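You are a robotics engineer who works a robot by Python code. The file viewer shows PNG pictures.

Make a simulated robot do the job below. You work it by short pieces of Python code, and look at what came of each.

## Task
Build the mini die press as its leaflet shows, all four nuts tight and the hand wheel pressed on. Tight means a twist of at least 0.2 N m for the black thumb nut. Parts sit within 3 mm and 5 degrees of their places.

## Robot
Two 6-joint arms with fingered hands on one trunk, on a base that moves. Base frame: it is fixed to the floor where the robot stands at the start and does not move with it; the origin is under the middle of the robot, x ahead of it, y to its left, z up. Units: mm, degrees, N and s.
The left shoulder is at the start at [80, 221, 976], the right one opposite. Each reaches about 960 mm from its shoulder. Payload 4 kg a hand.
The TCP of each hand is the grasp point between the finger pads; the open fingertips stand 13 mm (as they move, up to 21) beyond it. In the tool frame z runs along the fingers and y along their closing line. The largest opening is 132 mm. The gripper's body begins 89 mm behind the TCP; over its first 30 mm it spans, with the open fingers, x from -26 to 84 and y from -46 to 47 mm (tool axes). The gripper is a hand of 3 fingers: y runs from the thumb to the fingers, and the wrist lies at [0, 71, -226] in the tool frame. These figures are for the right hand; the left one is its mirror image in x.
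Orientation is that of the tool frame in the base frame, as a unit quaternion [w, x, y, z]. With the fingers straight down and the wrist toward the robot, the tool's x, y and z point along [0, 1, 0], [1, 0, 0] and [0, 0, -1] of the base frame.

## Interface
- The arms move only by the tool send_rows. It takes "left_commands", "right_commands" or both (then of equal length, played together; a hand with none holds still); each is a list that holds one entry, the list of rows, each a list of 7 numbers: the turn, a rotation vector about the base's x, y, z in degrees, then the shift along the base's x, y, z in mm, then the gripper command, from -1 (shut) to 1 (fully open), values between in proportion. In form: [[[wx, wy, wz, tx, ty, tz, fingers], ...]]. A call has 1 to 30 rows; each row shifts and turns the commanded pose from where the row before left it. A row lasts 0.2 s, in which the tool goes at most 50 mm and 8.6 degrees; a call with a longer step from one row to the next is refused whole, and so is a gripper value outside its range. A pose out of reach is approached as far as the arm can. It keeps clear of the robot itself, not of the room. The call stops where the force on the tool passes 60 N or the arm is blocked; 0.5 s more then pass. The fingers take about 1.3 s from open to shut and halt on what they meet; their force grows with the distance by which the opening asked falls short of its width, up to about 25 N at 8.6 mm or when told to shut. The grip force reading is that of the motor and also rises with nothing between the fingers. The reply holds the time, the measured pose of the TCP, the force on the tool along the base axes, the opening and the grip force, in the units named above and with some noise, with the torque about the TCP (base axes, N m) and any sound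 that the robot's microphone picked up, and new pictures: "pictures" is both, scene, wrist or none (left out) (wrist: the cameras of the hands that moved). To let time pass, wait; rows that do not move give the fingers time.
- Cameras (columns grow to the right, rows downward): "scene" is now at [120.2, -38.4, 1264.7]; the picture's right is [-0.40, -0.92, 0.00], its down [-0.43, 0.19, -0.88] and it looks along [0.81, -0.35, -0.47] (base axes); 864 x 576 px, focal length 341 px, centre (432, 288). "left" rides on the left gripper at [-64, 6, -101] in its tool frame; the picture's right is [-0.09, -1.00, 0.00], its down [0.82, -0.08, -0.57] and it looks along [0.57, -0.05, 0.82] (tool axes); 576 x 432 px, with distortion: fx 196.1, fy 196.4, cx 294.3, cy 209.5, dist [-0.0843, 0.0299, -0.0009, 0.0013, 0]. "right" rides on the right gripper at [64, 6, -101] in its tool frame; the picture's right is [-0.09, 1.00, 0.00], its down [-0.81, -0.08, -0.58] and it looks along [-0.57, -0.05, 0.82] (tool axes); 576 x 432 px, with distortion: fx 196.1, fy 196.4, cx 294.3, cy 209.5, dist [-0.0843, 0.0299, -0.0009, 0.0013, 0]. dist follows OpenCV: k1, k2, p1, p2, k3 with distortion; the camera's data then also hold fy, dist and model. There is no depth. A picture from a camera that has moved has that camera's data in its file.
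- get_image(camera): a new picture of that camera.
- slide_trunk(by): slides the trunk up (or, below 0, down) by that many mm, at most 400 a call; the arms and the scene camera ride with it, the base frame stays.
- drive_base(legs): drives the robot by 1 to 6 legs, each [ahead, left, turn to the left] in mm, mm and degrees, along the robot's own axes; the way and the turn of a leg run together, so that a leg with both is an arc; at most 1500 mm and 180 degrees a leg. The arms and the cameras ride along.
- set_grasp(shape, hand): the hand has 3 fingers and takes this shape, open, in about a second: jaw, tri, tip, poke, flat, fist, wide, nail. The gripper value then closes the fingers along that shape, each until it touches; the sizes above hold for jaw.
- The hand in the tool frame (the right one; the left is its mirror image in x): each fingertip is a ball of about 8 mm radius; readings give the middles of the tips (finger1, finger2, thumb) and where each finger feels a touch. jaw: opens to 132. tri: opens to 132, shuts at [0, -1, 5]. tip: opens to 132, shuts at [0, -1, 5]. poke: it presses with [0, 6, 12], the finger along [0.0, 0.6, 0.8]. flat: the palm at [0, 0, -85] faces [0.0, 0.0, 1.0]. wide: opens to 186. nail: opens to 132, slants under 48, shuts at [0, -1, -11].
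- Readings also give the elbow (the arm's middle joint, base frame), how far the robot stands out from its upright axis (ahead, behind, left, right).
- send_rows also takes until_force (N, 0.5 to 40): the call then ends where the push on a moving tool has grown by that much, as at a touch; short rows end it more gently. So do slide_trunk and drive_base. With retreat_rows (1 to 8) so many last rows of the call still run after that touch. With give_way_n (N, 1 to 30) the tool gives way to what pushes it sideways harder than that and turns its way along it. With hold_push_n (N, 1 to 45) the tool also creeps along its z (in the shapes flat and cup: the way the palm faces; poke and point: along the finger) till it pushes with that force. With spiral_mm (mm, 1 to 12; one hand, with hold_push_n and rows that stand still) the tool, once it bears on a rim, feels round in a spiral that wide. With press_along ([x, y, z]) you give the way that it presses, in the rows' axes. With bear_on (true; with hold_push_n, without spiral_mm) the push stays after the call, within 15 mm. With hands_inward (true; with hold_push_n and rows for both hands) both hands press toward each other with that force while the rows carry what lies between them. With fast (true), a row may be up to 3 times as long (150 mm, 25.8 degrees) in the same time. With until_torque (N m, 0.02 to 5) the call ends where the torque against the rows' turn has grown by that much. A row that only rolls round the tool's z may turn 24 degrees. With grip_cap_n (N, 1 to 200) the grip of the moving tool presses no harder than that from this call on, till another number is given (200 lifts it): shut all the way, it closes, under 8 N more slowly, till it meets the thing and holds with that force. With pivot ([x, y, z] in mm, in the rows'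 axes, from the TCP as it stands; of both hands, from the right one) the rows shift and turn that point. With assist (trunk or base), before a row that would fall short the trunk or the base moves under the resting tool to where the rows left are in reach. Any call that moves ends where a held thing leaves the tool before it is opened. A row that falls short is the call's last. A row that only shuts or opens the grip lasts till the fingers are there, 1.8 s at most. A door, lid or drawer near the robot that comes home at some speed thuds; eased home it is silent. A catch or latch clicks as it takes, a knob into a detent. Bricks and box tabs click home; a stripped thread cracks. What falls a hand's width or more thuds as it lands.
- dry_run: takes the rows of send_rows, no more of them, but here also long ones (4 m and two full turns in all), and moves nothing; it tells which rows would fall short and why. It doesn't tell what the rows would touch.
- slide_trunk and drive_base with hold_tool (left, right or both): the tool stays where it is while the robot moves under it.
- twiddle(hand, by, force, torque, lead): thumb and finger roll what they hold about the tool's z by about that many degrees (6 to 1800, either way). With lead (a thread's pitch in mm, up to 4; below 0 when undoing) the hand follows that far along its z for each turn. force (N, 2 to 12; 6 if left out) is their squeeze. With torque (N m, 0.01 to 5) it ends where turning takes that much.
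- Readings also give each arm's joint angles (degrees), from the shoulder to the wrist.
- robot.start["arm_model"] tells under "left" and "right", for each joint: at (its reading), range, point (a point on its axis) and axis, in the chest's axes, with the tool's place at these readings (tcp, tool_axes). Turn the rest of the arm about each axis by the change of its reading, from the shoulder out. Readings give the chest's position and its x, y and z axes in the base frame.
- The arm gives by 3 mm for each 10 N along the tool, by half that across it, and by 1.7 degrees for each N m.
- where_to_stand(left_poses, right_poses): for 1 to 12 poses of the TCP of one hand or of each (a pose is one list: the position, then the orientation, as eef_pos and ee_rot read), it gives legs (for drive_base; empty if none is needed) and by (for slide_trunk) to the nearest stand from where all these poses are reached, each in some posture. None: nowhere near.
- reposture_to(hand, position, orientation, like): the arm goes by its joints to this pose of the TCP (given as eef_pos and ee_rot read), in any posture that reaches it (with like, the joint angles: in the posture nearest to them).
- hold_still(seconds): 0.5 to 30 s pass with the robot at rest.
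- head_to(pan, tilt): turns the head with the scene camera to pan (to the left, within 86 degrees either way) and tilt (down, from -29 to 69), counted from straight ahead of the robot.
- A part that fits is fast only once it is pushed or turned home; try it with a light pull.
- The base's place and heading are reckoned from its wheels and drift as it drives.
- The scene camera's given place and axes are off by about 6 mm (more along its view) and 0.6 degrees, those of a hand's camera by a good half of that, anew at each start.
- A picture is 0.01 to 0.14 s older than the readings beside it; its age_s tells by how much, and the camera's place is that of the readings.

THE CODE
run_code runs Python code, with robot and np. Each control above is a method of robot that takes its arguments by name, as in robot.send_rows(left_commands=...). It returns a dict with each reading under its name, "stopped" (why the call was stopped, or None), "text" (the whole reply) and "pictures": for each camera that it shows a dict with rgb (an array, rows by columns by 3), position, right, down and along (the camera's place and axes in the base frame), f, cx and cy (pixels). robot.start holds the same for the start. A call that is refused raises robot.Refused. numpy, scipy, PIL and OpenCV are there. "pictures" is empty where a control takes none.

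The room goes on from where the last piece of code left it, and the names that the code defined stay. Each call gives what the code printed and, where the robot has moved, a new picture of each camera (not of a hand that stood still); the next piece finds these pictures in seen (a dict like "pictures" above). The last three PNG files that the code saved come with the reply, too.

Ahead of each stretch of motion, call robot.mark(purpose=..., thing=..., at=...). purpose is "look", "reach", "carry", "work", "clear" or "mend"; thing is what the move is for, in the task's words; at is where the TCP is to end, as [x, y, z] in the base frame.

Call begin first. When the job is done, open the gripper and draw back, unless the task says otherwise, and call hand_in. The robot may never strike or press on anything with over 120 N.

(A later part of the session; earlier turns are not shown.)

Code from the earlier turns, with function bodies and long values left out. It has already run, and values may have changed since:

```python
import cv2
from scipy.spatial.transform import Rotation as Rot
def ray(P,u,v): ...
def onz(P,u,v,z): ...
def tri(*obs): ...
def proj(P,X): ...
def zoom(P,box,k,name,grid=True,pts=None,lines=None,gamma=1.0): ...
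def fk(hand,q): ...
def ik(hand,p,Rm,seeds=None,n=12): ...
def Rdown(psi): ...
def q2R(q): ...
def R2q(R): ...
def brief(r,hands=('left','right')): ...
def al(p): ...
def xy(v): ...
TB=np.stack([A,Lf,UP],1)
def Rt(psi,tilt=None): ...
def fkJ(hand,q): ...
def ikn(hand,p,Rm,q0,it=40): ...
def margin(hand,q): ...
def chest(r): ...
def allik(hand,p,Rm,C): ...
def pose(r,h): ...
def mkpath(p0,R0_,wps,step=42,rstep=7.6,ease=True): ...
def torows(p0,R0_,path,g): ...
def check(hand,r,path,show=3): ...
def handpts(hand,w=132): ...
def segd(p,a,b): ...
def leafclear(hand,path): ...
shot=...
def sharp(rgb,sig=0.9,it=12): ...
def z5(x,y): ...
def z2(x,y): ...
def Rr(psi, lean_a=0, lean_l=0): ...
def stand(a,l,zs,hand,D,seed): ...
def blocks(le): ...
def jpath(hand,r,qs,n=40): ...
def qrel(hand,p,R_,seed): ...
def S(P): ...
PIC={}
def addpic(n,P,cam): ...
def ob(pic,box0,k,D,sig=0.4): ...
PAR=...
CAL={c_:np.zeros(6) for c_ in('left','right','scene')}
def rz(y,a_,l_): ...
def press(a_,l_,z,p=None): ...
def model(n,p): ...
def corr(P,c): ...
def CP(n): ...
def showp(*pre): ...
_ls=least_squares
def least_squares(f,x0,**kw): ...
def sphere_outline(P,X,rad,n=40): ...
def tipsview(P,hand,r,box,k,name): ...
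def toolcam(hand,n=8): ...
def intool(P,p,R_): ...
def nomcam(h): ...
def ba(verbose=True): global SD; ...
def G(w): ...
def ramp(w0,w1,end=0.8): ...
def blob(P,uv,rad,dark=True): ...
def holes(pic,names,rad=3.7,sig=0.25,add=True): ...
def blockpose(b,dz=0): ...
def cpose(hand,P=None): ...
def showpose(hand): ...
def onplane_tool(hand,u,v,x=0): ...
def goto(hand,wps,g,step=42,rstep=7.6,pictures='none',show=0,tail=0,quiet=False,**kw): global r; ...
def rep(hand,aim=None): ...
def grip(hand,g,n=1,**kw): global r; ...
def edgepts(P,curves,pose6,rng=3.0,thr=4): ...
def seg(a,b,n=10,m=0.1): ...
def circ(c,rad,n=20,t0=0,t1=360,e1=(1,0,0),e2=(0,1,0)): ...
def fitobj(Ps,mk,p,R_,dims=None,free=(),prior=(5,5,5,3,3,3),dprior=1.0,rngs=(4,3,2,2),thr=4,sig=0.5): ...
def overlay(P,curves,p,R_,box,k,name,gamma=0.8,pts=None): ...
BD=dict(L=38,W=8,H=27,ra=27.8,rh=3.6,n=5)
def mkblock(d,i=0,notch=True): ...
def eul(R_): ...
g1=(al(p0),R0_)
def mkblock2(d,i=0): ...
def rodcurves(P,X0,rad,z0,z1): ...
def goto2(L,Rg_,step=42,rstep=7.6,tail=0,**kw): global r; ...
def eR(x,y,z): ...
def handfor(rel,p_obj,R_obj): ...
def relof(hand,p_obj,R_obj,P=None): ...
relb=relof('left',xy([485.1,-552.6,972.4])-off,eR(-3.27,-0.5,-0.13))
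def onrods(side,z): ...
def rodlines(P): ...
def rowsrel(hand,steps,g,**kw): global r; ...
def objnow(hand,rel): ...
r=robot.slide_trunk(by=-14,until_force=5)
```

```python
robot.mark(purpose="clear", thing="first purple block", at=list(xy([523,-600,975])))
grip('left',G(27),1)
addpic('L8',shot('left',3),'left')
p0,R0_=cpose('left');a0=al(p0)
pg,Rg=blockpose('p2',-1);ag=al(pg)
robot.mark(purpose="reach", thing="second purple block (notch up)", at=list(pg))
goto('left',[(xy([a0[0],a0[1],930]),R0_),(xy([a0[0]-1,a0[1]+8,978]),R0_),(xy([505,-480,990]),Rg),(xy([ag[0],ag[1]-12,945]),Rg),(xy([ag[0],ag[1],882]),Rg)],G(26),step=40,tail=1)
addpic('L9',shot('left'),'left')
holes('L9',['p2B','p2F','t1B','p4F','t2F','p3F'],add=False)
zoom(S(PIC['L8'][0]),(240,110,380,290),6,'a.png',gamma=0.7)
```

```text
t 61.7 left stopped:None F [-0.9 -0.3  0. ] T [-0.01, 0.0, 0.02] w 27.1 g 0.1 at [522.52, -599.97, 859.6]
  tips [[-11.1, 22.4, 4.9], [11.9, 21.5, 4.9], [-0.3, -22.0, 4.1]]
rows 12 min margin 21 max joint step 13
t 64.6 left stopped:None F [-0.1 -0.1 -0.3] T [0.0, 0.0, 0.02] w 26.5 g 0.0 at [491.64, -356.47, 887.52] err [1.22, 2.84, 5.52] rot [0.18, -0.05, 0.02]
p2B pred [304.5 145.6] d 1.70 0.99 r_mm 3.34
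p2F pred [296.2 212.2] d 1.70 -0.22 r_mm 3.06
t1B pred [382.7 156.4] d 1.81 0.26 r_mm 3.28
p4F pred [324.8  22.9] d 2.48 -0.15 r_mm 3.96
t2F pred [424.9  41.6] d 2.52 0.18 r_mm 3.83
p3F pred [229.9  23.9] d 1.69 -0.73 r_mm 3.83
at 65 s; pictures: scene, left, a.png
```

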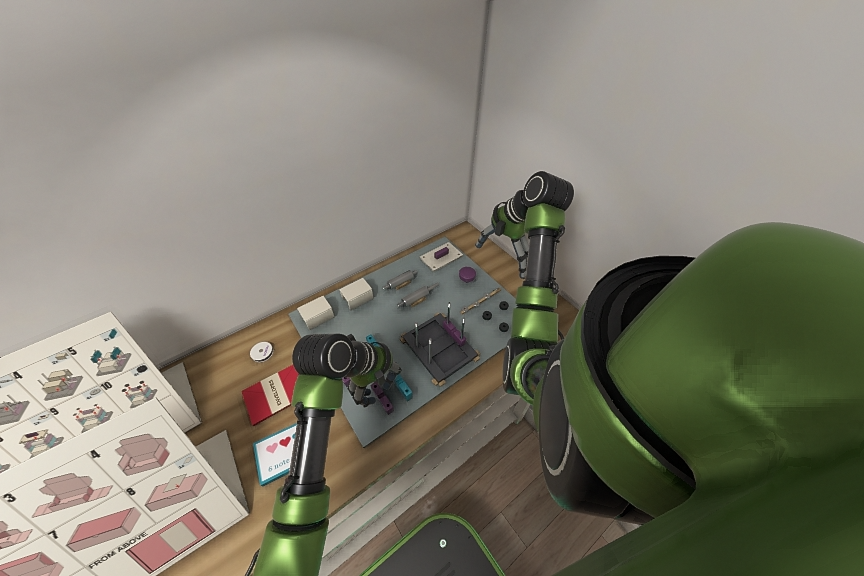

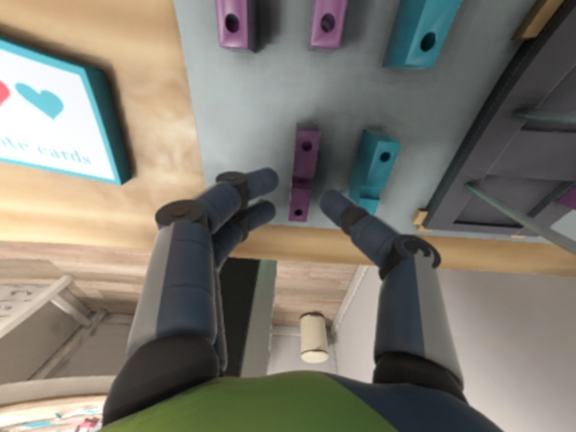

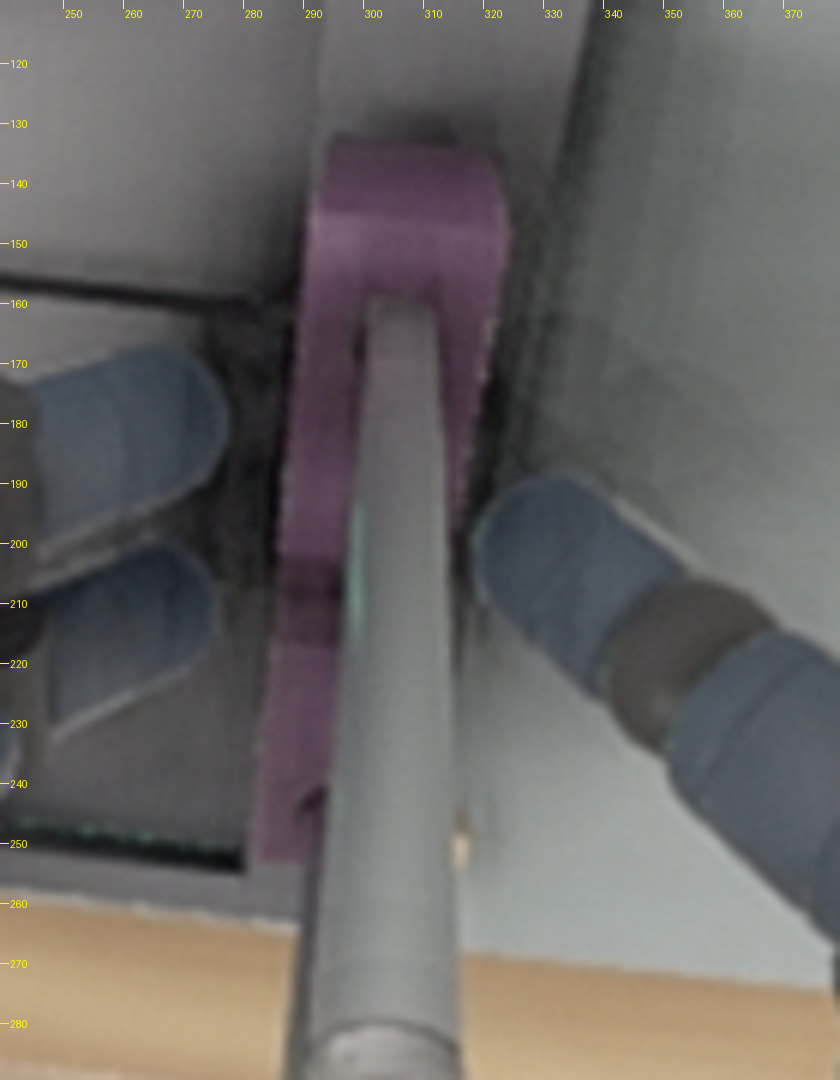

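```python
OFF={'left':np.zeros(3),'right':np.zeros(3)}
_cpose=cpose
def cpose(hand,P=None):
    p,R_=_cpose(hand,P);return p+OFF[hand],R_
def locate(pic,names,rad=3.5,extra=(),zprior=0.8):
    P0_,hand=PIC[pic];Pc=corr(P0_,CAL[hand]);Pc['position']=Pc['position']+OFF[hand];X=[];U=[]
    for n in names:
        x=xy(model(n,PAR));uv=proj(Pc,x)[0];rp=rad*Pc['f']/((x-Pc['position'])@Pc['along'])
        u,v,_=blob(Pc,uv,rp);X.append(x);U.append((u,v))
    for n,u,v in extra: X.append(xy(model(n,PAR)));U.append((u,v))
    X=np.array(X);U=np.array(U)
    def res(t):
        Q=dict(Pc);Q['position']=Pc['position']+t;return np.r_[(proj(Q,X)-U).ravel()/0.35,t/np.array([3,3,zprior])]
    so=_ls(res,np.zeros(3),loss='soft_l1');OFF[hand]=OFF[hand]+so.x
    print('locate',pic,'d',al(so.x).round(2).tolist(),'OFF',al(OFF[hand]).round(2).tolist(),'res',(so.fun[:-3]*0.35).round(1).tolist())
    return CO(pic)
def CO(pic):
    P0_,hand=PIC[pic];Pc=corr(P0_,CAL[hand]);Pc['position']=Pc['position']+OFF[hand];return Pc
locate('L9',['p2B','p2F','t1B','p4F','t2F','p3F']);showpose('left')
pg,Rg=blockpose('p2',-0.5)
goto('left',[(pg,Rg)],G(25),step=14)
grip('left',-1,2)
addpic('L10',shot('left'),'left');locate('L10',['t1B','p4F','t2F','p3F']);g1=cpose('left');print(al(g1[0]),al(pg))
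```

```text
locate L9 d [-0.08, 1.12, -0.33] OFF [-0.08, 1.12, -0.33] res [-0.1, -0.8, -0.4, 0.5, 0.0, -0.0, -0.2, 0.0, 0.1, -0.3, 0.3, 0.6]
left cam-derived [491.55, -355.36, 887.19] psi,ry,rx [89.43, -0.05, 0.18]
rows 4 min margin 29 max joint step 2
t 66.0 left stopped:None F [ 0.1 -0.  -0.6] T [0.02, -0.05, 0.0] w 25.6 g 0.1 at [490.04, -358.04, 847.92] err [-0.38, 1.28, -2.71] rot [0.24, -0.02, 0.02]
t 67.4 left stopped:None F [ 0.5 -0.5  0.3] T [0.01, 0.01, 0.03] w 13.0 g 24.8 at [490.23, -358.24, 848.1]
  > left_touch: [[-12.5, 10.2, 4.4], [12.4, 9.9, 4.6], [0.8, -5.9, 3.1]]
  tips [[-11.5, 15.0, 4.8], [12.4, 15.0, 4.8], [-0.2, -11.8, 3.3]]
Traceback (most recent call last):
  File "code45", line 23, in <module>
    addpic('L10',shot('left'),'left');locate('L10',['t1B','p4F','t2F','p3F']);g1=cpose('left');print(al(g1[0]),al(pg))
                                      ~~~~~~^^^^^^^^^^^^^^^^^^^^^^^^^^^^^^^^^
  File "code45", line 9, in locate
    u,v,_=blob(Pc,uv,rp);X.append(x);U.append((u,v))
          ~~~~^^^^^^^^^^
  File "code32", line 9, in blob
    d=np.hypot(xx-u,yy-v);bg=np.median(W[(d>rad*1.2)&(d<rad*1.6)]);fg=np.percentile(W[d<rad],30)
                                                                      ~~~~~~~~~~~~~^^^^^^^^^^^^^
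IndexError: index -1 is out of bounds for axis 0 with size 0
at 67 s; pictures: scene, left
```

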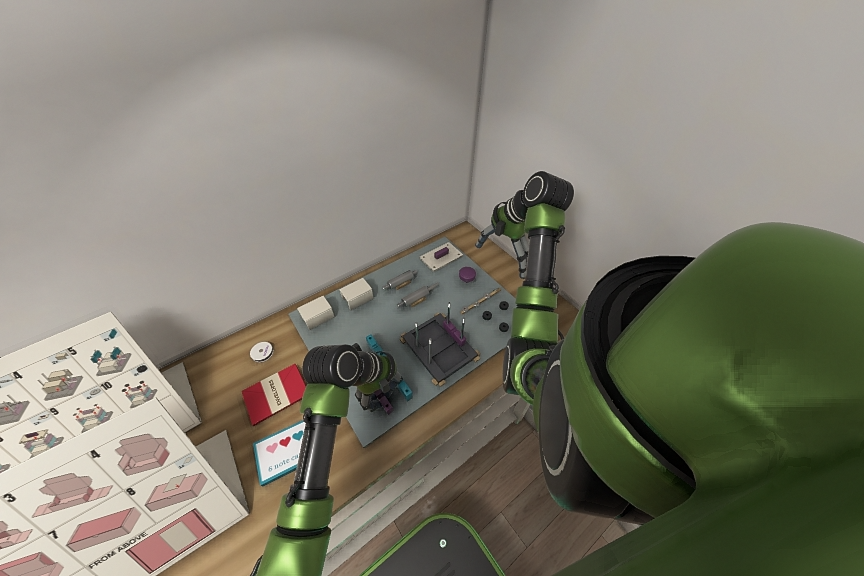

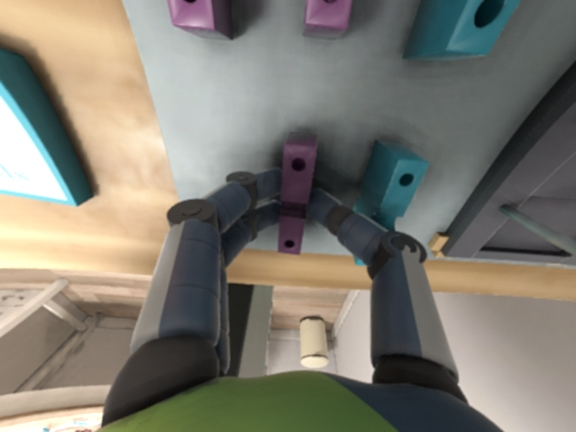

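```python
def visible(P,X,m=8):
    uv=proj(P,X)[0];return m<uv[0]<576-m and m<uv[1]<432-m
locate('L10',['t1B','t2F']);g1=cpose('left');print(al(g1[0]))
CMD={'left':cpose('left'),'right':cpose('right')}
def upd(hand,aim,k):
    p,R_=cpose(hand)
    if r['stopped'] or 'out of reach' in r['text']: CMD[hand]=(p,R_);return
    w=Rot.from_matrix(R_@aim[1].T).as_rotvec()
    CMD[hand]=(aim[0]+k*(p-aim[0]),Rot.from_rotvec(w*max(k,0.5)).as_matrix()@aim[1])
def mkrows(hand,wps,g,step,rstep,show=0):
    p0,R0_=CMD[hand];path=mkpath(p0,R0_,wps,step,rstep)
    gs=[g((i+1)/len(path)) for i in range(len(path))] if callable(g) else [g]*len(path)
    if len(path)>4: check(hand,r,path,show)
    return torows(p0,R0_,path,gs)
def goto(hand,wps,g,step=42,rstep=7.6,show=0,tail=0,k=0.3,**kw):
    global r
    rows=mkrows(hand,wps,g,step,rstep,show);rows+=[[0,0,0,0,0,0,rows[-1][6]]]*tail
    for i in range(0,len(rows),30):
        r=robot.send_rows(**{hand+'_commands':[rows[i:i+30]]},**kw)
        if r['stopped']: break
    rep(hand,wps[-1]);upd(hand,wps[-1],k)
def goto2(L,Rg_,step=42,rstep=7.6,tail=0,k=0.3,**kw):
    global r
    RW={}
    for hand,sp in(('left',L),('right',Rg_)):
        rows=mkrows(hand,sp[0],sp[1],sp[3] if len(sp)>3 else step,rstep)
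        RW[hand]=[[0,0,0,0,0,0,rows[0][6]]]*(sp[2] if len(sp)>2 else 0)+rows
    n=max(len(v) for v in RW.values())+tail
    for h in RW: RW[h]+=[[0,0,0,0,0,0,RW[h][-1][6]]]*(n-len(RW[h]))
    for i in range(0,n,30):
        r=robot.send_rows(left_commands=[RW['left'][i:i+30]],right_commands=[RW['right'][i:i+30]],**kw)
        if r['stopped']:break
    for hand,sp in(('left',L),('right',Rg_)): rep(hand,sp[0][-1]);upd(hand,sp[0][-1],k)
def rowsrel(hand,steps,g,k=0.5,**kw):
    global r
    rows=[];p,R_=CMD[hand]
    for i,st in enumerate(steps):
        st=np.array(st,float)
        if len(st)==3: st=np.r_[0,0,0,st]
        rows.append([float(x) for x in np.r_[TB@st[:3],TB@st[3:],g if np.isscalar(g) else g[i]]])
        p=p+TB@st[3:];R_=Rot.from_rotvec(np.radians(TB@st[:3])).as_matrix()@R_
    r=robot.send_rows(**{hand+'_commands':[rows]},**kw);rep(hand,(p,R_));upd(hand,(p,R_),1 if 'hold_push_n' in kw or 'give_way_n' in kw else k)
_locate=locate
def locate(pic,*a,**k):
    hand=PIC[pic][1];o=OFF[hand].copy();P=_locate(pic,*a,**k)
    CMD[hand]=(CMD[hand][0]+(OFF[hand]-o),CMD[hand][1]);return P
a0=al(g1[0])
robot.mark(purpose="carry", thing="second purple block onto the left rods", at=list(xy([524,-502,862])))
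goto('left',[(xy([a0[0],a0[1],897]),g1[1]),(xy([488,-400,968]),Rr(90,1.5)),(xy([486,-470,985]),Rr(90,3))],-1,step=34,tail=1)
addpic('L11',shot('left',6),'left');P=CO('L11')
zoom(S(P),(240,40,480,270),6,'a.png',pts=proj(P,[xy(model(k+n,PAR)) for k in('top','ft') for n in('FL','FR','BL','BR')]),gamma=0.8)
```

```text
locate L10 d [-0.17, -1.23, 1.64] OFF [-0.25, -0.11, 1.31] res [-0.1, 0.1, 0.0, -0.0]
[ 490.1 -359.5  849.7]
rows 8 min margin 20 max joint step 5
t 69.6 left stopped:None F [-0.5 -0.5 -0.4] T [-0.03, 0.0, -0.02] w 13.1 g 24.8 at [484.03, -471.71, 985.2] err [-1.97, -1.71, 0.2] rot [-0.06, 0.08, -0.08]
  > left_touch: [[-12.1, 10.2, 4.4], [11.7, 10.4, 3.8], [-0.6, -6.2, 2.4]]
at 70 s; pictures: scene, left, a.png
```

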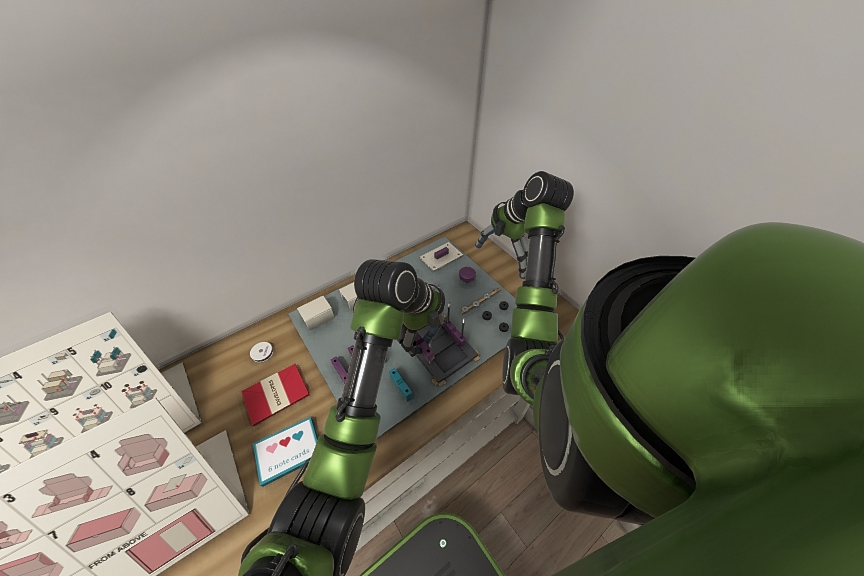

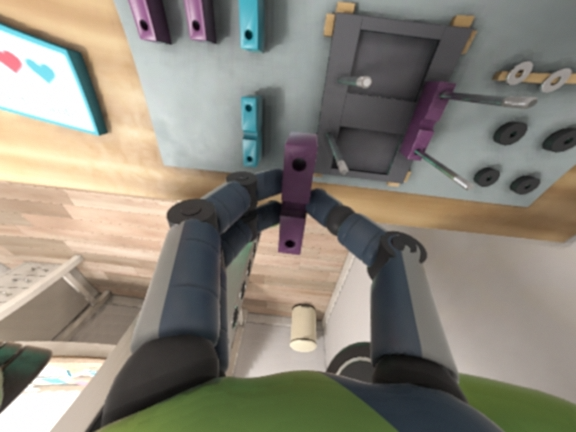

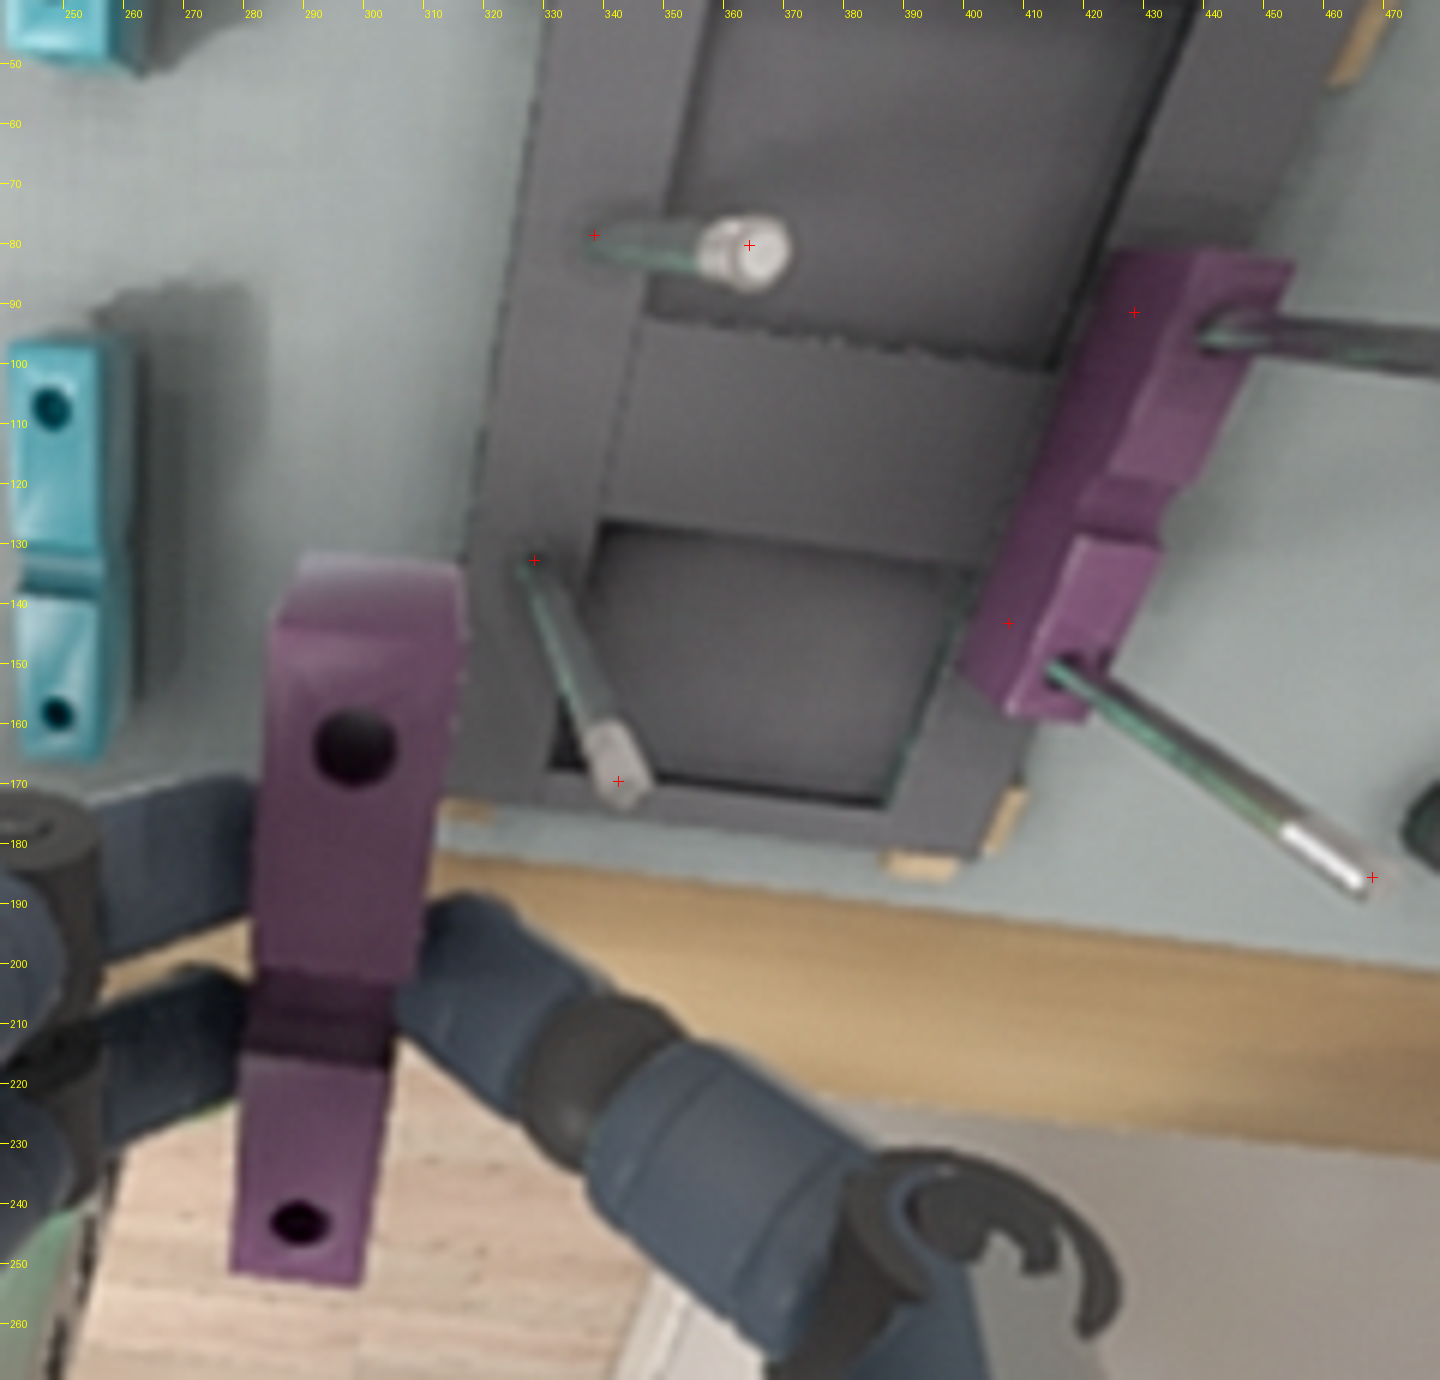

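```python
def zp_(box0,k,D): return [(n,box0[0]+x/k-0.5,box0[1]+y/k-0.5) for n,(x,y) in D.items()]
locate('L11',['t1B','t1F','t2F','p4F','n1','n3'])
P=locate('L11',[],extra=zp_((240,40),6,dict(topBL=(760,253),topFL=(624,785),pkFiL=(599,518),pkFoL=(549,771),pkFoR=(887,810),pkBiL=(643,317),baseFR=(977,854))))
def fitblock(P,kind,notch,ztop):
    ph,Rh=cpose('left',PIC[LASTPIC][0])
    d=dict(BD,L=37.6,W=7.95,rh=3.38,n=5.2,ra=28.05,H=27 if kind=='p' else 35)
    ty=np.mean([np.mean([t[1] for t in r['left_fingertips'][:2]]),r['left_fingertips'][2][1]])
    R0b=Rh@Rdown(90).T@Rot.from_euler('xyz',[-3,0,0],degrees=True).as_matrix()
    mk=lambda d,i=0:mkblock(d,0,notch)+[seg((d['L'],-d['W'],-d['H']),(d['L'],d['W'],-d['H']),10)]
    pb,Rb,d,M=fitobj([P],mk,ph+Rh@np.array([0,ty,-ztop]),R0b,d,free=('H',),prior=(3,3,1.5,3,0.4,3),dprior=0.5)
    overlay(P,mk(d),pb,Rb,(250,115,350,270),6,'b.png')
    pbot=pb+Rb@[0,0,-d['H']];rel=(Rh.T@(pbot-ph),Rh.T@Rb);print('bottom',al(pbot),eul(Rb),'in tool',rel[0]);return rel
LASTPIC='L11';relb=fitblock(P,'p',True,7)
```

```text
locate L11 d [0.78, 0.61, -1.41] OFF [0.53, 0.5, -0.1] res [0.0, -0.2, -0.1, -0.1, 0.1, -0.0, -0.1, 0.1, -0.0, 0.2, -0.0, -0.1]
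locate L11 d [-0.24, -0.04, 0.57] OFF [0.29, 0.45, 0.47] res [-0.7, 0.0, -0.1, 0.6, 0.6, -0.0, 0.1, -0.6, 0.1, -0.1, 0.4, -0.6, 0.0, 0.5]
fit n=133 med 0.22px dx [-0.41, 0.26, -1.4, -3.74, 0.59, -0.04] sd [0.19, 0.05, 0.33, 0.58, 0.32, 0.1] {'H': np.float64(22.81)}
bottom [ 483.9 -471.1  967.3] [-3.8, 0.66, -0.14] in tool [ 0.6 -0.9 17.1]
at 70 s; pictures: b.png
```

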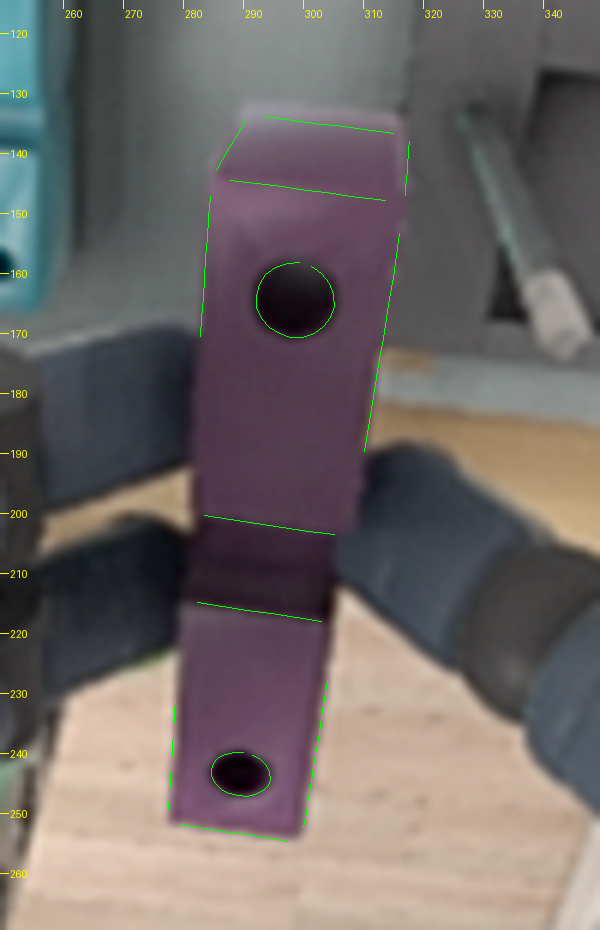

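```python
def fitobj(Ps,mk,p,R_,dims=None,free=(),prior=(5,5,5,3,3,3),dprior=1.0,rngs=(4,3,2,2),thr=4,sig=0.5,pts=(),psig=0.2):
    dims=dict(dims or {});d0=dict(dims);x=np.zeros(6+len(free));p=np.array(p,float)
    def un(x):
        d=dict(d0);d.update({k:d0[k]+v for k,v in zip(free,x[6:])});return p+R_@x[:3],R_@cv2.Rodrigues(np.radians(x[3:6]))[0],d
    def pres(pp,RR,d): return [((proj(Ps[i],RR@np.array(f(d),float)+pp)[0]-uv)/psig) for i,f,uv in pts]
    if pts:
        x=_ls(lambda x:np.concatenate(pres(*un(x))+[x[:6]/np.array(prior),x[6:]/dprior]),x,x_scale='jac').x
    for rng in rngs:
        pp,RR,d=un(x);M=[]
        for i,P in enumerate(Ps):
            cs=mk(d,i);allp=np.vstack(cs);m=edgepts(P,cs,(pp,RR),rng,thr)
            idx=[int(np.argmin(np.abs(allp-e[0]).sum(1))) for e in m];M.append((idx,np.array([e[1] for e in m]),np.array([e[2] for e in m]),[e[3] for e in m]))
        def res(x):
            pp,RR,d=un(x);o=[]
            for i,(P,(idx,uv,nr,ci)) in enumerate(zip(Ps,M)):
                if len(idx): o.append(((proj(P,np.vstack(mk(d,i))[idx]@RR.T+pp)-uv)*nr).sum(1)/sig)
            return np.concatenate(o+pres(pp,RR,d)+[x[:6]/np.array(prior),x[6:]/dprior])
        sol=_ls(res,x,loss='soft_l1',f_scale=1.0,x_scale='jac');x=sol.x
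    sd=np.sqrt(np.diag(np.linalg.inv(sol.jac.T@sol.jac)));pp,RR,d=un(x)
    print('fit n=%d med %.2fpx dx %s sd %s'%(sum(len(m[0]) for m in M),np.median(np.abs(sol.fun[:-len(x)]))*sig,np.round(x[:6],2).tolist(),np.round(sd[:6],2).tolist()),{k:round(float(d[k]),2) for k in free},[np.round(e*psig,1).tolist() for e in pres(pp,RR,d)])
    return pp,RR,d,M
def fitblock(pic,kind,notch,ztop,corners=None):
    P=CO(pic);ph,Rh=cpose('left',PIC[pic][0])
    d=dict(BD,L=37.6,W=7.95,rh=3.38,n=5.2,ra=28.05,H=27 if kind=='p' else 35)
    ty=np.mean([np.mean([t[1] for t in r['left_fingertips'][:2]]),r['left_fingertips'][2][1]])
    R0b=Rh@Rdown(90).T@Rot.from_euler('xyz',[-3,0,0],degrees=True).as_matrix()
    mk=lambda d,i=0:mkblock(d,0,notch)
    pts=[] if corners is None else [(0,lambda d:(d['L'],d['W'],-d['H']),np.array(corners[0])),(0,lambda d:(d['L'],-d['W'],-d['H']),np.array(corners[1]))]
    pb,Rb,d,M=fitobj([P],mk,ph+Rh@np.array([0,ty,-ztop]),R0b,d,free=('H',),prior=(3,3,1.5,3,0.4,3),dprior=0.4,pts=pts)
    overlay(P,mk(d)+[seg((d['L'],-d['W'],-d['H']),(d['L'],d['W'],-d['H']),10)],pb,Rb,(255,115,345,265),5,'b.png')
    pbot=pb+Rb@[0,0,-d['H']];rel=(Rh.T@(pbot-ph),Rh.T@Rb);print('bottom',al(pbot),eul(Rb),'in tool',rel[0]);return rel
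def px(box0,k,*q): return [(box0[0]+x/k-0.5,box0[1]+y/k-0.5) for x,y in q]
relb=fitblock('L11','p',True,7,px((240,40),6,(301,552),(461,565)))
```

```text
fit n=122 med 0.22px dx [0.14, 0.26, -0.52, -1.41, -0.11, -0.08] sd [0.14, 0.05, 0.25, 0.27, 0.22, 0.1] {'H': 26.92} [[0.3, -0.5], [0.1, 0.5]]
bottom [ 484.7 -470.3  964. ] [-1.48, -0.03, -0.16] in tool [-0.2 -0.2 20.4]
at 70 s; pictures: b.png
```

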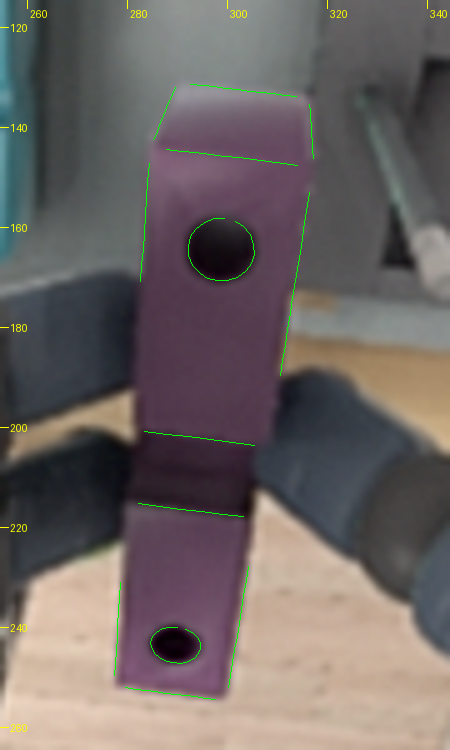

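```python
def overrods(hand,rel,target,dz=3.5,g=-1):
    p,R_=target;tg=handfor(rel,p+[0,0,dz],R_)
    goto(hand,[(tg[0]+[0,0,6],tg[1]),tg],g,step=16,tail=1,k=0.6)
    pb,Rb=objnow(hand,rel);e=al(pb-p);print('  offset',e.round(2).tolist());return e
def feel(hand,e,depth=7,f=4,g=-1):
    c=-np.array([e[0],e[1]])*0.75;n=int(np.ceil((e[2]+depth-1.2)/2))
    rowsrel(hand,[(c[0],c[1],-0.4),(0,0,-0.8)]+[(0,0,-2)]*n,g,until_force=f)
T=onrods('L',PAR['zr'])
e=overrods('left',relb,T)
if np.abs(e[:2]).max()<2.5 and e[2]>1:
    feel('left',e);pb,_=objnow('left',relb);print(al(pb-T[0]))
```

```text
rows 5 min margin 24 max joint step 5
t 71.3 left stopped:None F [-0.  -0.3  0.6] T [0.01, -0.01, 0.0] w 12.8 g 25.0 at [522.55, -506.28, 976.44] err [-1.57, -2.39, -0.21] rot [-0.15, 0.03, 0.12]
  > left_touch: [[-11.8, 8.5, 5.1], [12.1, 9.0, 3.7], [0.3, -6.0, 4.4]]
  obj [522.69, -505.01, 956.1] [-0.15, 0.03, -0.11]
  offset [-1.58, -2.44, 3.28]
t 73.1 left stopped:None F [-0.2 -1.7  0. ] T [-0.06, -0.01, -0.01] w 12.8 g 25.0 at [523.1, -501.8, 965.7] err [-1.26, 1.69, 0.38] rot [0.04, -0.03, -0.06]
  > left_touch: [[-11.6, 8.7, 4.1], [11.5, 9.3, 3.9], [-0.1, -7.4, 3.9]]
  obj [523.26, -500.49, 945.37] [-0.05, -0.01, -0.22]
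[-1.   2.1 -7.5]
at 73 s; pictures: scene, left
```

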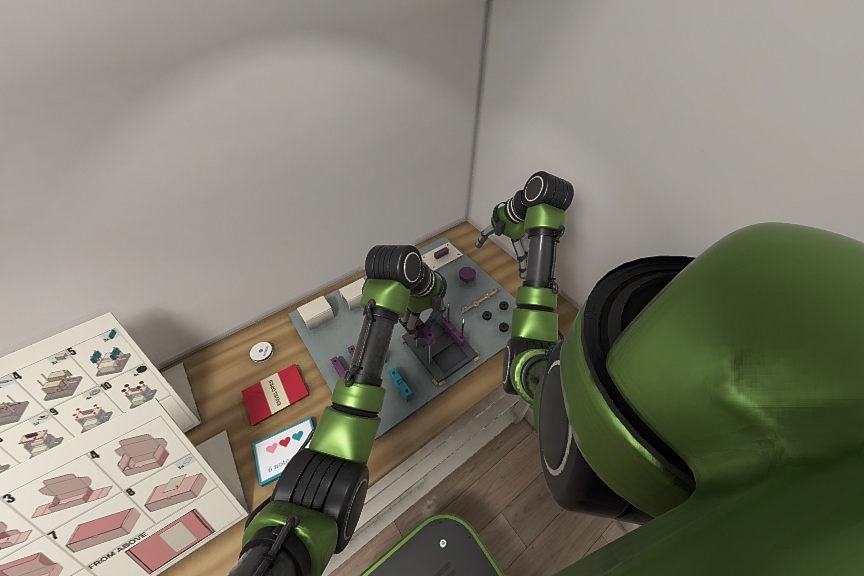

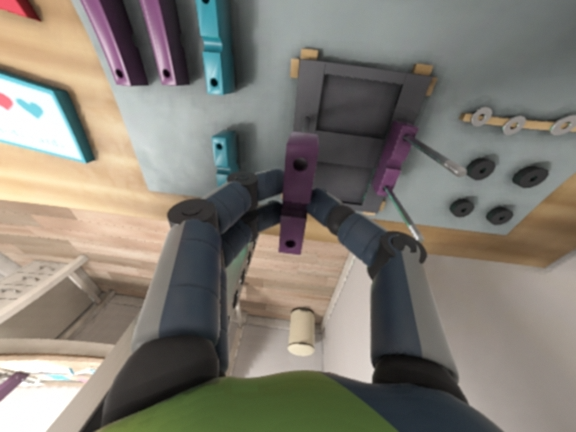

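```python
rowsrel('left',[(0.3,-0.8,-10)]+[(0,0,-12)]*7+[(0,0,-2.5)]*6,-1,until_force=5)
pb,_=objnow('left',relb)
```

```text
t 78.5 left stopped:stopped in row 14 (left hand): the force on the tool changed by as much as was asked; the commanded pose now lies on the row's line, as far along as the tool got F [-1.4  2.5  0.6] T [-0.04, 0.01, -0.02] w 14.1 g 24.9 at [524.41, -504.04, 861.49] err [0.37, -0.59, 4.98] rot [-0.01, -0.11, 0.03]
  > left_touch: [[-11.6, 8.9, 4.0], [12.0, 9.3, 4.6], [-0.4, -7.4, 3.0]]
  > stopped in row 14 (left hand): the force on the tool changed by as much as was asked; the commanded pose now lies on the row's line, as far along as the tool got
  obj [524.6, -502.74, 841.16] [-0.08, -0.11, -0.16]
at 78 s; pictures: scene, left
```

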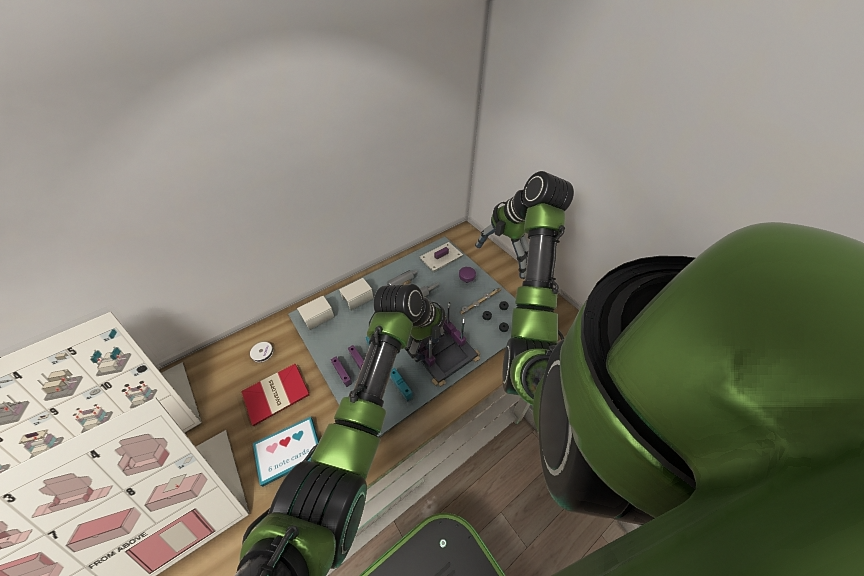

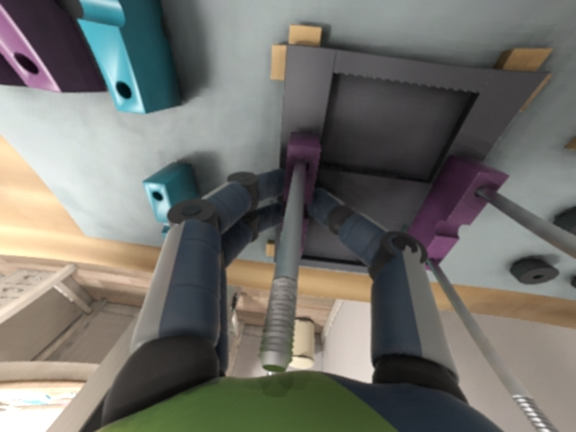

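```python
robot.mark(purpose="clear", thing="second purple block", at=list(xy([560,-300,1000])))
grip('left',G(27),1)
for n,o in dict(axR=[('R2',(130,20),5,(557,520)),('P8',(290,235),7,(1040,362))],axL=[('R2',(130,20),5,(580,848)),('P8',(290,235),7,(762,517))],ax2R=[('R2',(130,20),5,(364,573)),('P8',(290,235),7,(888,279))],ax2L=[('R2',(130,20),5,(406,838)),('P8',(290,235),7,(661,395))]).items():
    X,e=tri(*[(CP(p_),*px(b,k,q)[0]) for p_,b,k,q in o]);print(n,al(X),e)
```

```text
t 79.8 left stopped:None F [-0.5 -0.5  0.7] T [0.0, 0.01, 0.03] w 26.8 g 0.0 at [524.74, -504.57, 861.38]
  tips [[-11.9, 20.6, 5.3], [12.2, 21.8, 6.1], [-0.3, -22.9, 4.0]]
axR [ 692.4 -675.   843.2] [0.7, 0.7]
axL [ 691.  -532.8  846.6] [0.8, 0.8]
ax2R [ 771.2 -650.5  842.5] [0.7, 0.7]
ax2L [ 770.7 -533.3  847. ] [1.2, 1.2]
at 80 s; pictures: scene, left
```

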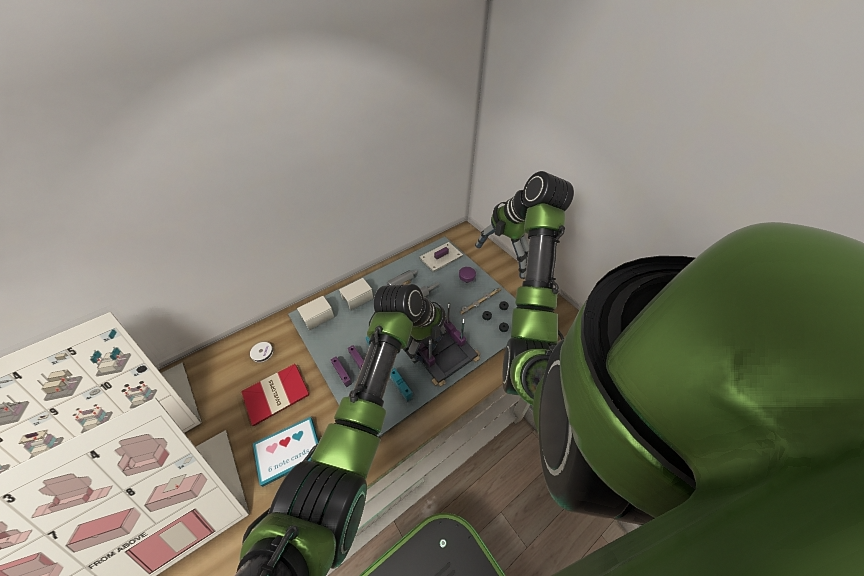

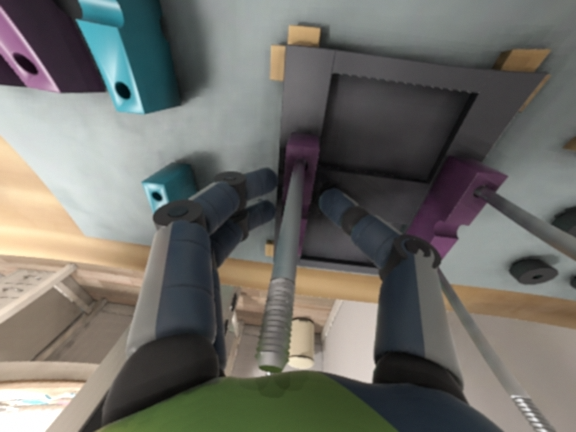

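```python
CMD['left']=cpose('left');CMD['right']=cpose('right')
p0,R0_=CMD['left'];a0=al(p0)
LPARK=(xy([690,-320,985]),Rr(90,0,-20))
robot.mark(purpose="reach", thing="long roller", at=list(xy([692,-591,847])))
goto2(([(xy([a0[0],a0[1],930]),R0_),(xy([a0[0]+2,a0[1]+8,980]),R0_),(xy([580,-420,1000]),Rr(90,0,-6)),LPARK],G(27),0,36),
      ([(xy([675,-650,965]),Rr(-177)),(xy([692,-594,915]),Rr(180)),(xy([692,-591,886]),Rr(180))],ramp(132,42,0.7),3,32),tail=2)
addpic('R4',shot('right',6),'right');addpic('L12',shot('left',3),'left');P=CO('R4')
zoom(S(P),(190,40,420,300),5,'a.png',pts=proj(P,[xy([692,-675,843]),xy([692,-533,843])]),gamma=0.9)
```

```text
rows 12 min margin 24 max joint step 7
rows 10 min margin 10 max joint step 5
t 83.0 left stopped:None F [ 0.3 -0.2  0.1] T [0.01, -0.03, 0.01] w 26.4 g 0.1 at [690.64, -318.91, 987.48] err [0.64, 1.09, 2.48] rot [-0.15, 0.14, -0.32]
t 83.0 right stopped:None F [ 0.4 -0.   0.2] T [-0.0, -0.03, -0.01] w 40.6 g 0.2 at [691.74, -589.94, 887.23] err [-0.26, 1.06, 1.23] rot [-0.05, 0.13, -0.17]
at 83 s; pictures: scene, right, left, a.png
```

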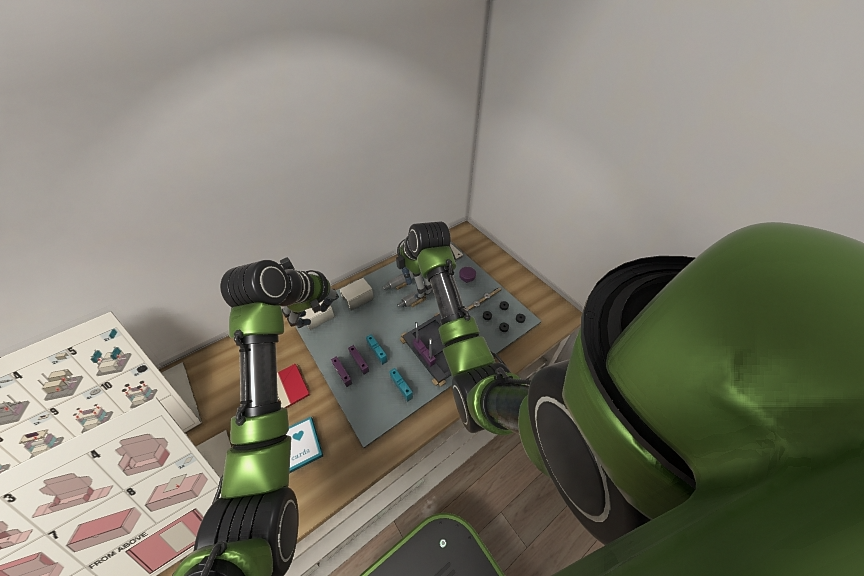

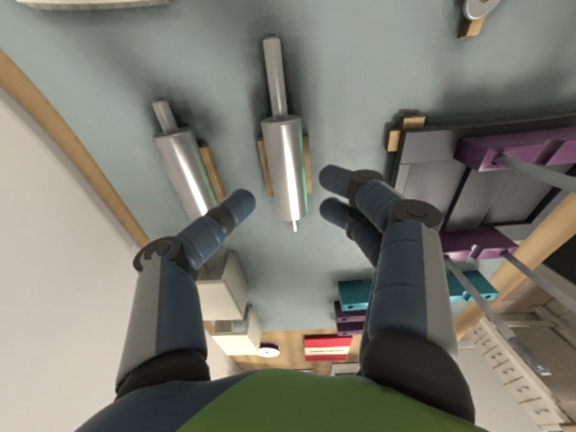

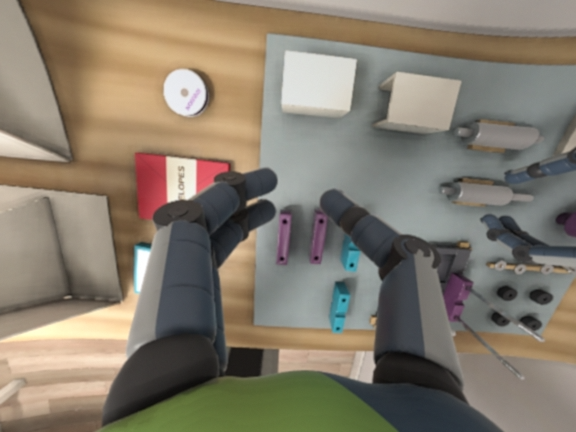

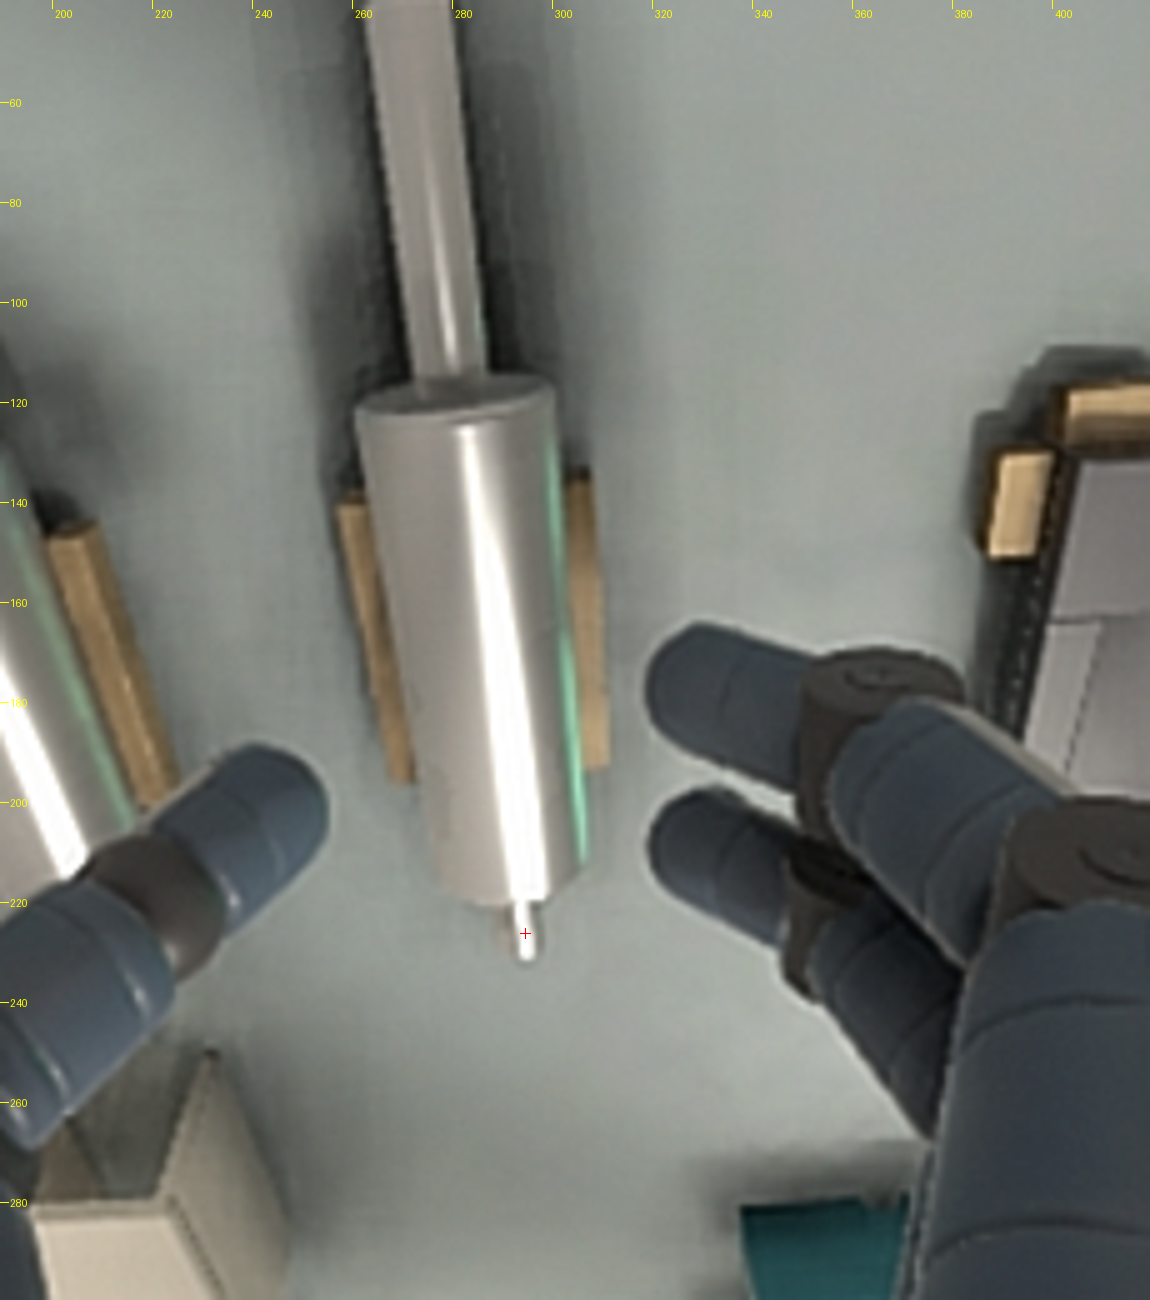

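```python
def cylsil(camo,rad,y0,y1,n=10):
    v=-np.array([camo[0],0,camo[2]]);D=np.linalg.norm(v);v/=D;nn=np.cross([0,1,0],v)
    return [seg(sg*nn*rad*np.sqrt(1-(rad/D)**2)-v*rad*rad/D+[0,y0,0],sg*nn*rad*np.sqrt(1-(rad/D)**2)-v*rad*rad/D+[0,y1,0],n,0.05) for sg in(1,-1)]
def arc(camo,rad,y,half=65,n=9):
    t=np.degrees(np.arctan2(camo[2],camo[0]));return circ((0,y,0),rad,n,t-half,t+half,(1,0,0),(0,0,1))
def rollmk(Ps,p,R_,long=True,spans=None):
    cams=[R_.T@(P['position']-p) for P in Ps]
    def mk(d,i):
        c_=cams[i];e=d['e1'] if long else d['e2']
        cs=[]
        for y0,y1 in (spans or [(-37,37)]): cs+=cylsil(c_,d['R'],y0,y1,max(5,int((y1-y0)/5)))
        return cs+cylsil(c_,d['ra'],-e+2,-d['hb']-5,8)+[arc(c_,d['R'],-d['hb']),arc(c_,d['R'],d['hb']),arc(c_,d['ra'],-e,55,5)]
    return mk
RD=dict(R=12.5,hb=39,ra=5,e1=84,e2=59)
Ps=[CO('R4'),CP('R3'),CP('R2')];p_=xy([692,-591.5,842])
mk=rollmk(Ps,p_,TB);pr,Rr_,RD,M=fitobj(Ps,mk,p_,TB,RD,free=('R','hb','ra','e1'),prior=(3,3,3,0.2,0.01,2),dprior=2)
print(al(pr),eul(Rr_));overlay(Ps[0],mk(RD,0),pr,Rr_,(240,25,330,240),5,'a.png')
P=Ps[0]
for n,q in dict(chF1=(592,478),chF2=(608,766),chB1=(338,506),chB2=(391,780)).items(): print(n,al(onz(P,*px((190,40),5,q)[0],834))-al(pr))
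print('check',proj(P,xy(model('baseBR',PAR))),px((190,40),5,(1073,461)))
```

```text
fit n=183 med 0.27px dx [1.09, 0.49, 0.27, -0.03, 0.0, -0.49] sd [0.12, 0.28, 0.48, 0.19, 0.01, 0.11] {'R': 13.88, 'hb': 39.89, 'ra': 5.03, 'e1': 83.28} []
[ 693.1 -591.   842.3] [-0.03, -0.0, -0.49]
chF1 [-19.3 -23.7  -8.3]
chF2 [-19.2  27.7  -8.3]
chB1 [ 20.3 -23.5  -8.3]
chB2 [20.6 26.6 -8.3]
check [[407.2 131.6]] [(404.1, 131.7)]
at 83 s; pictures: a.png
```

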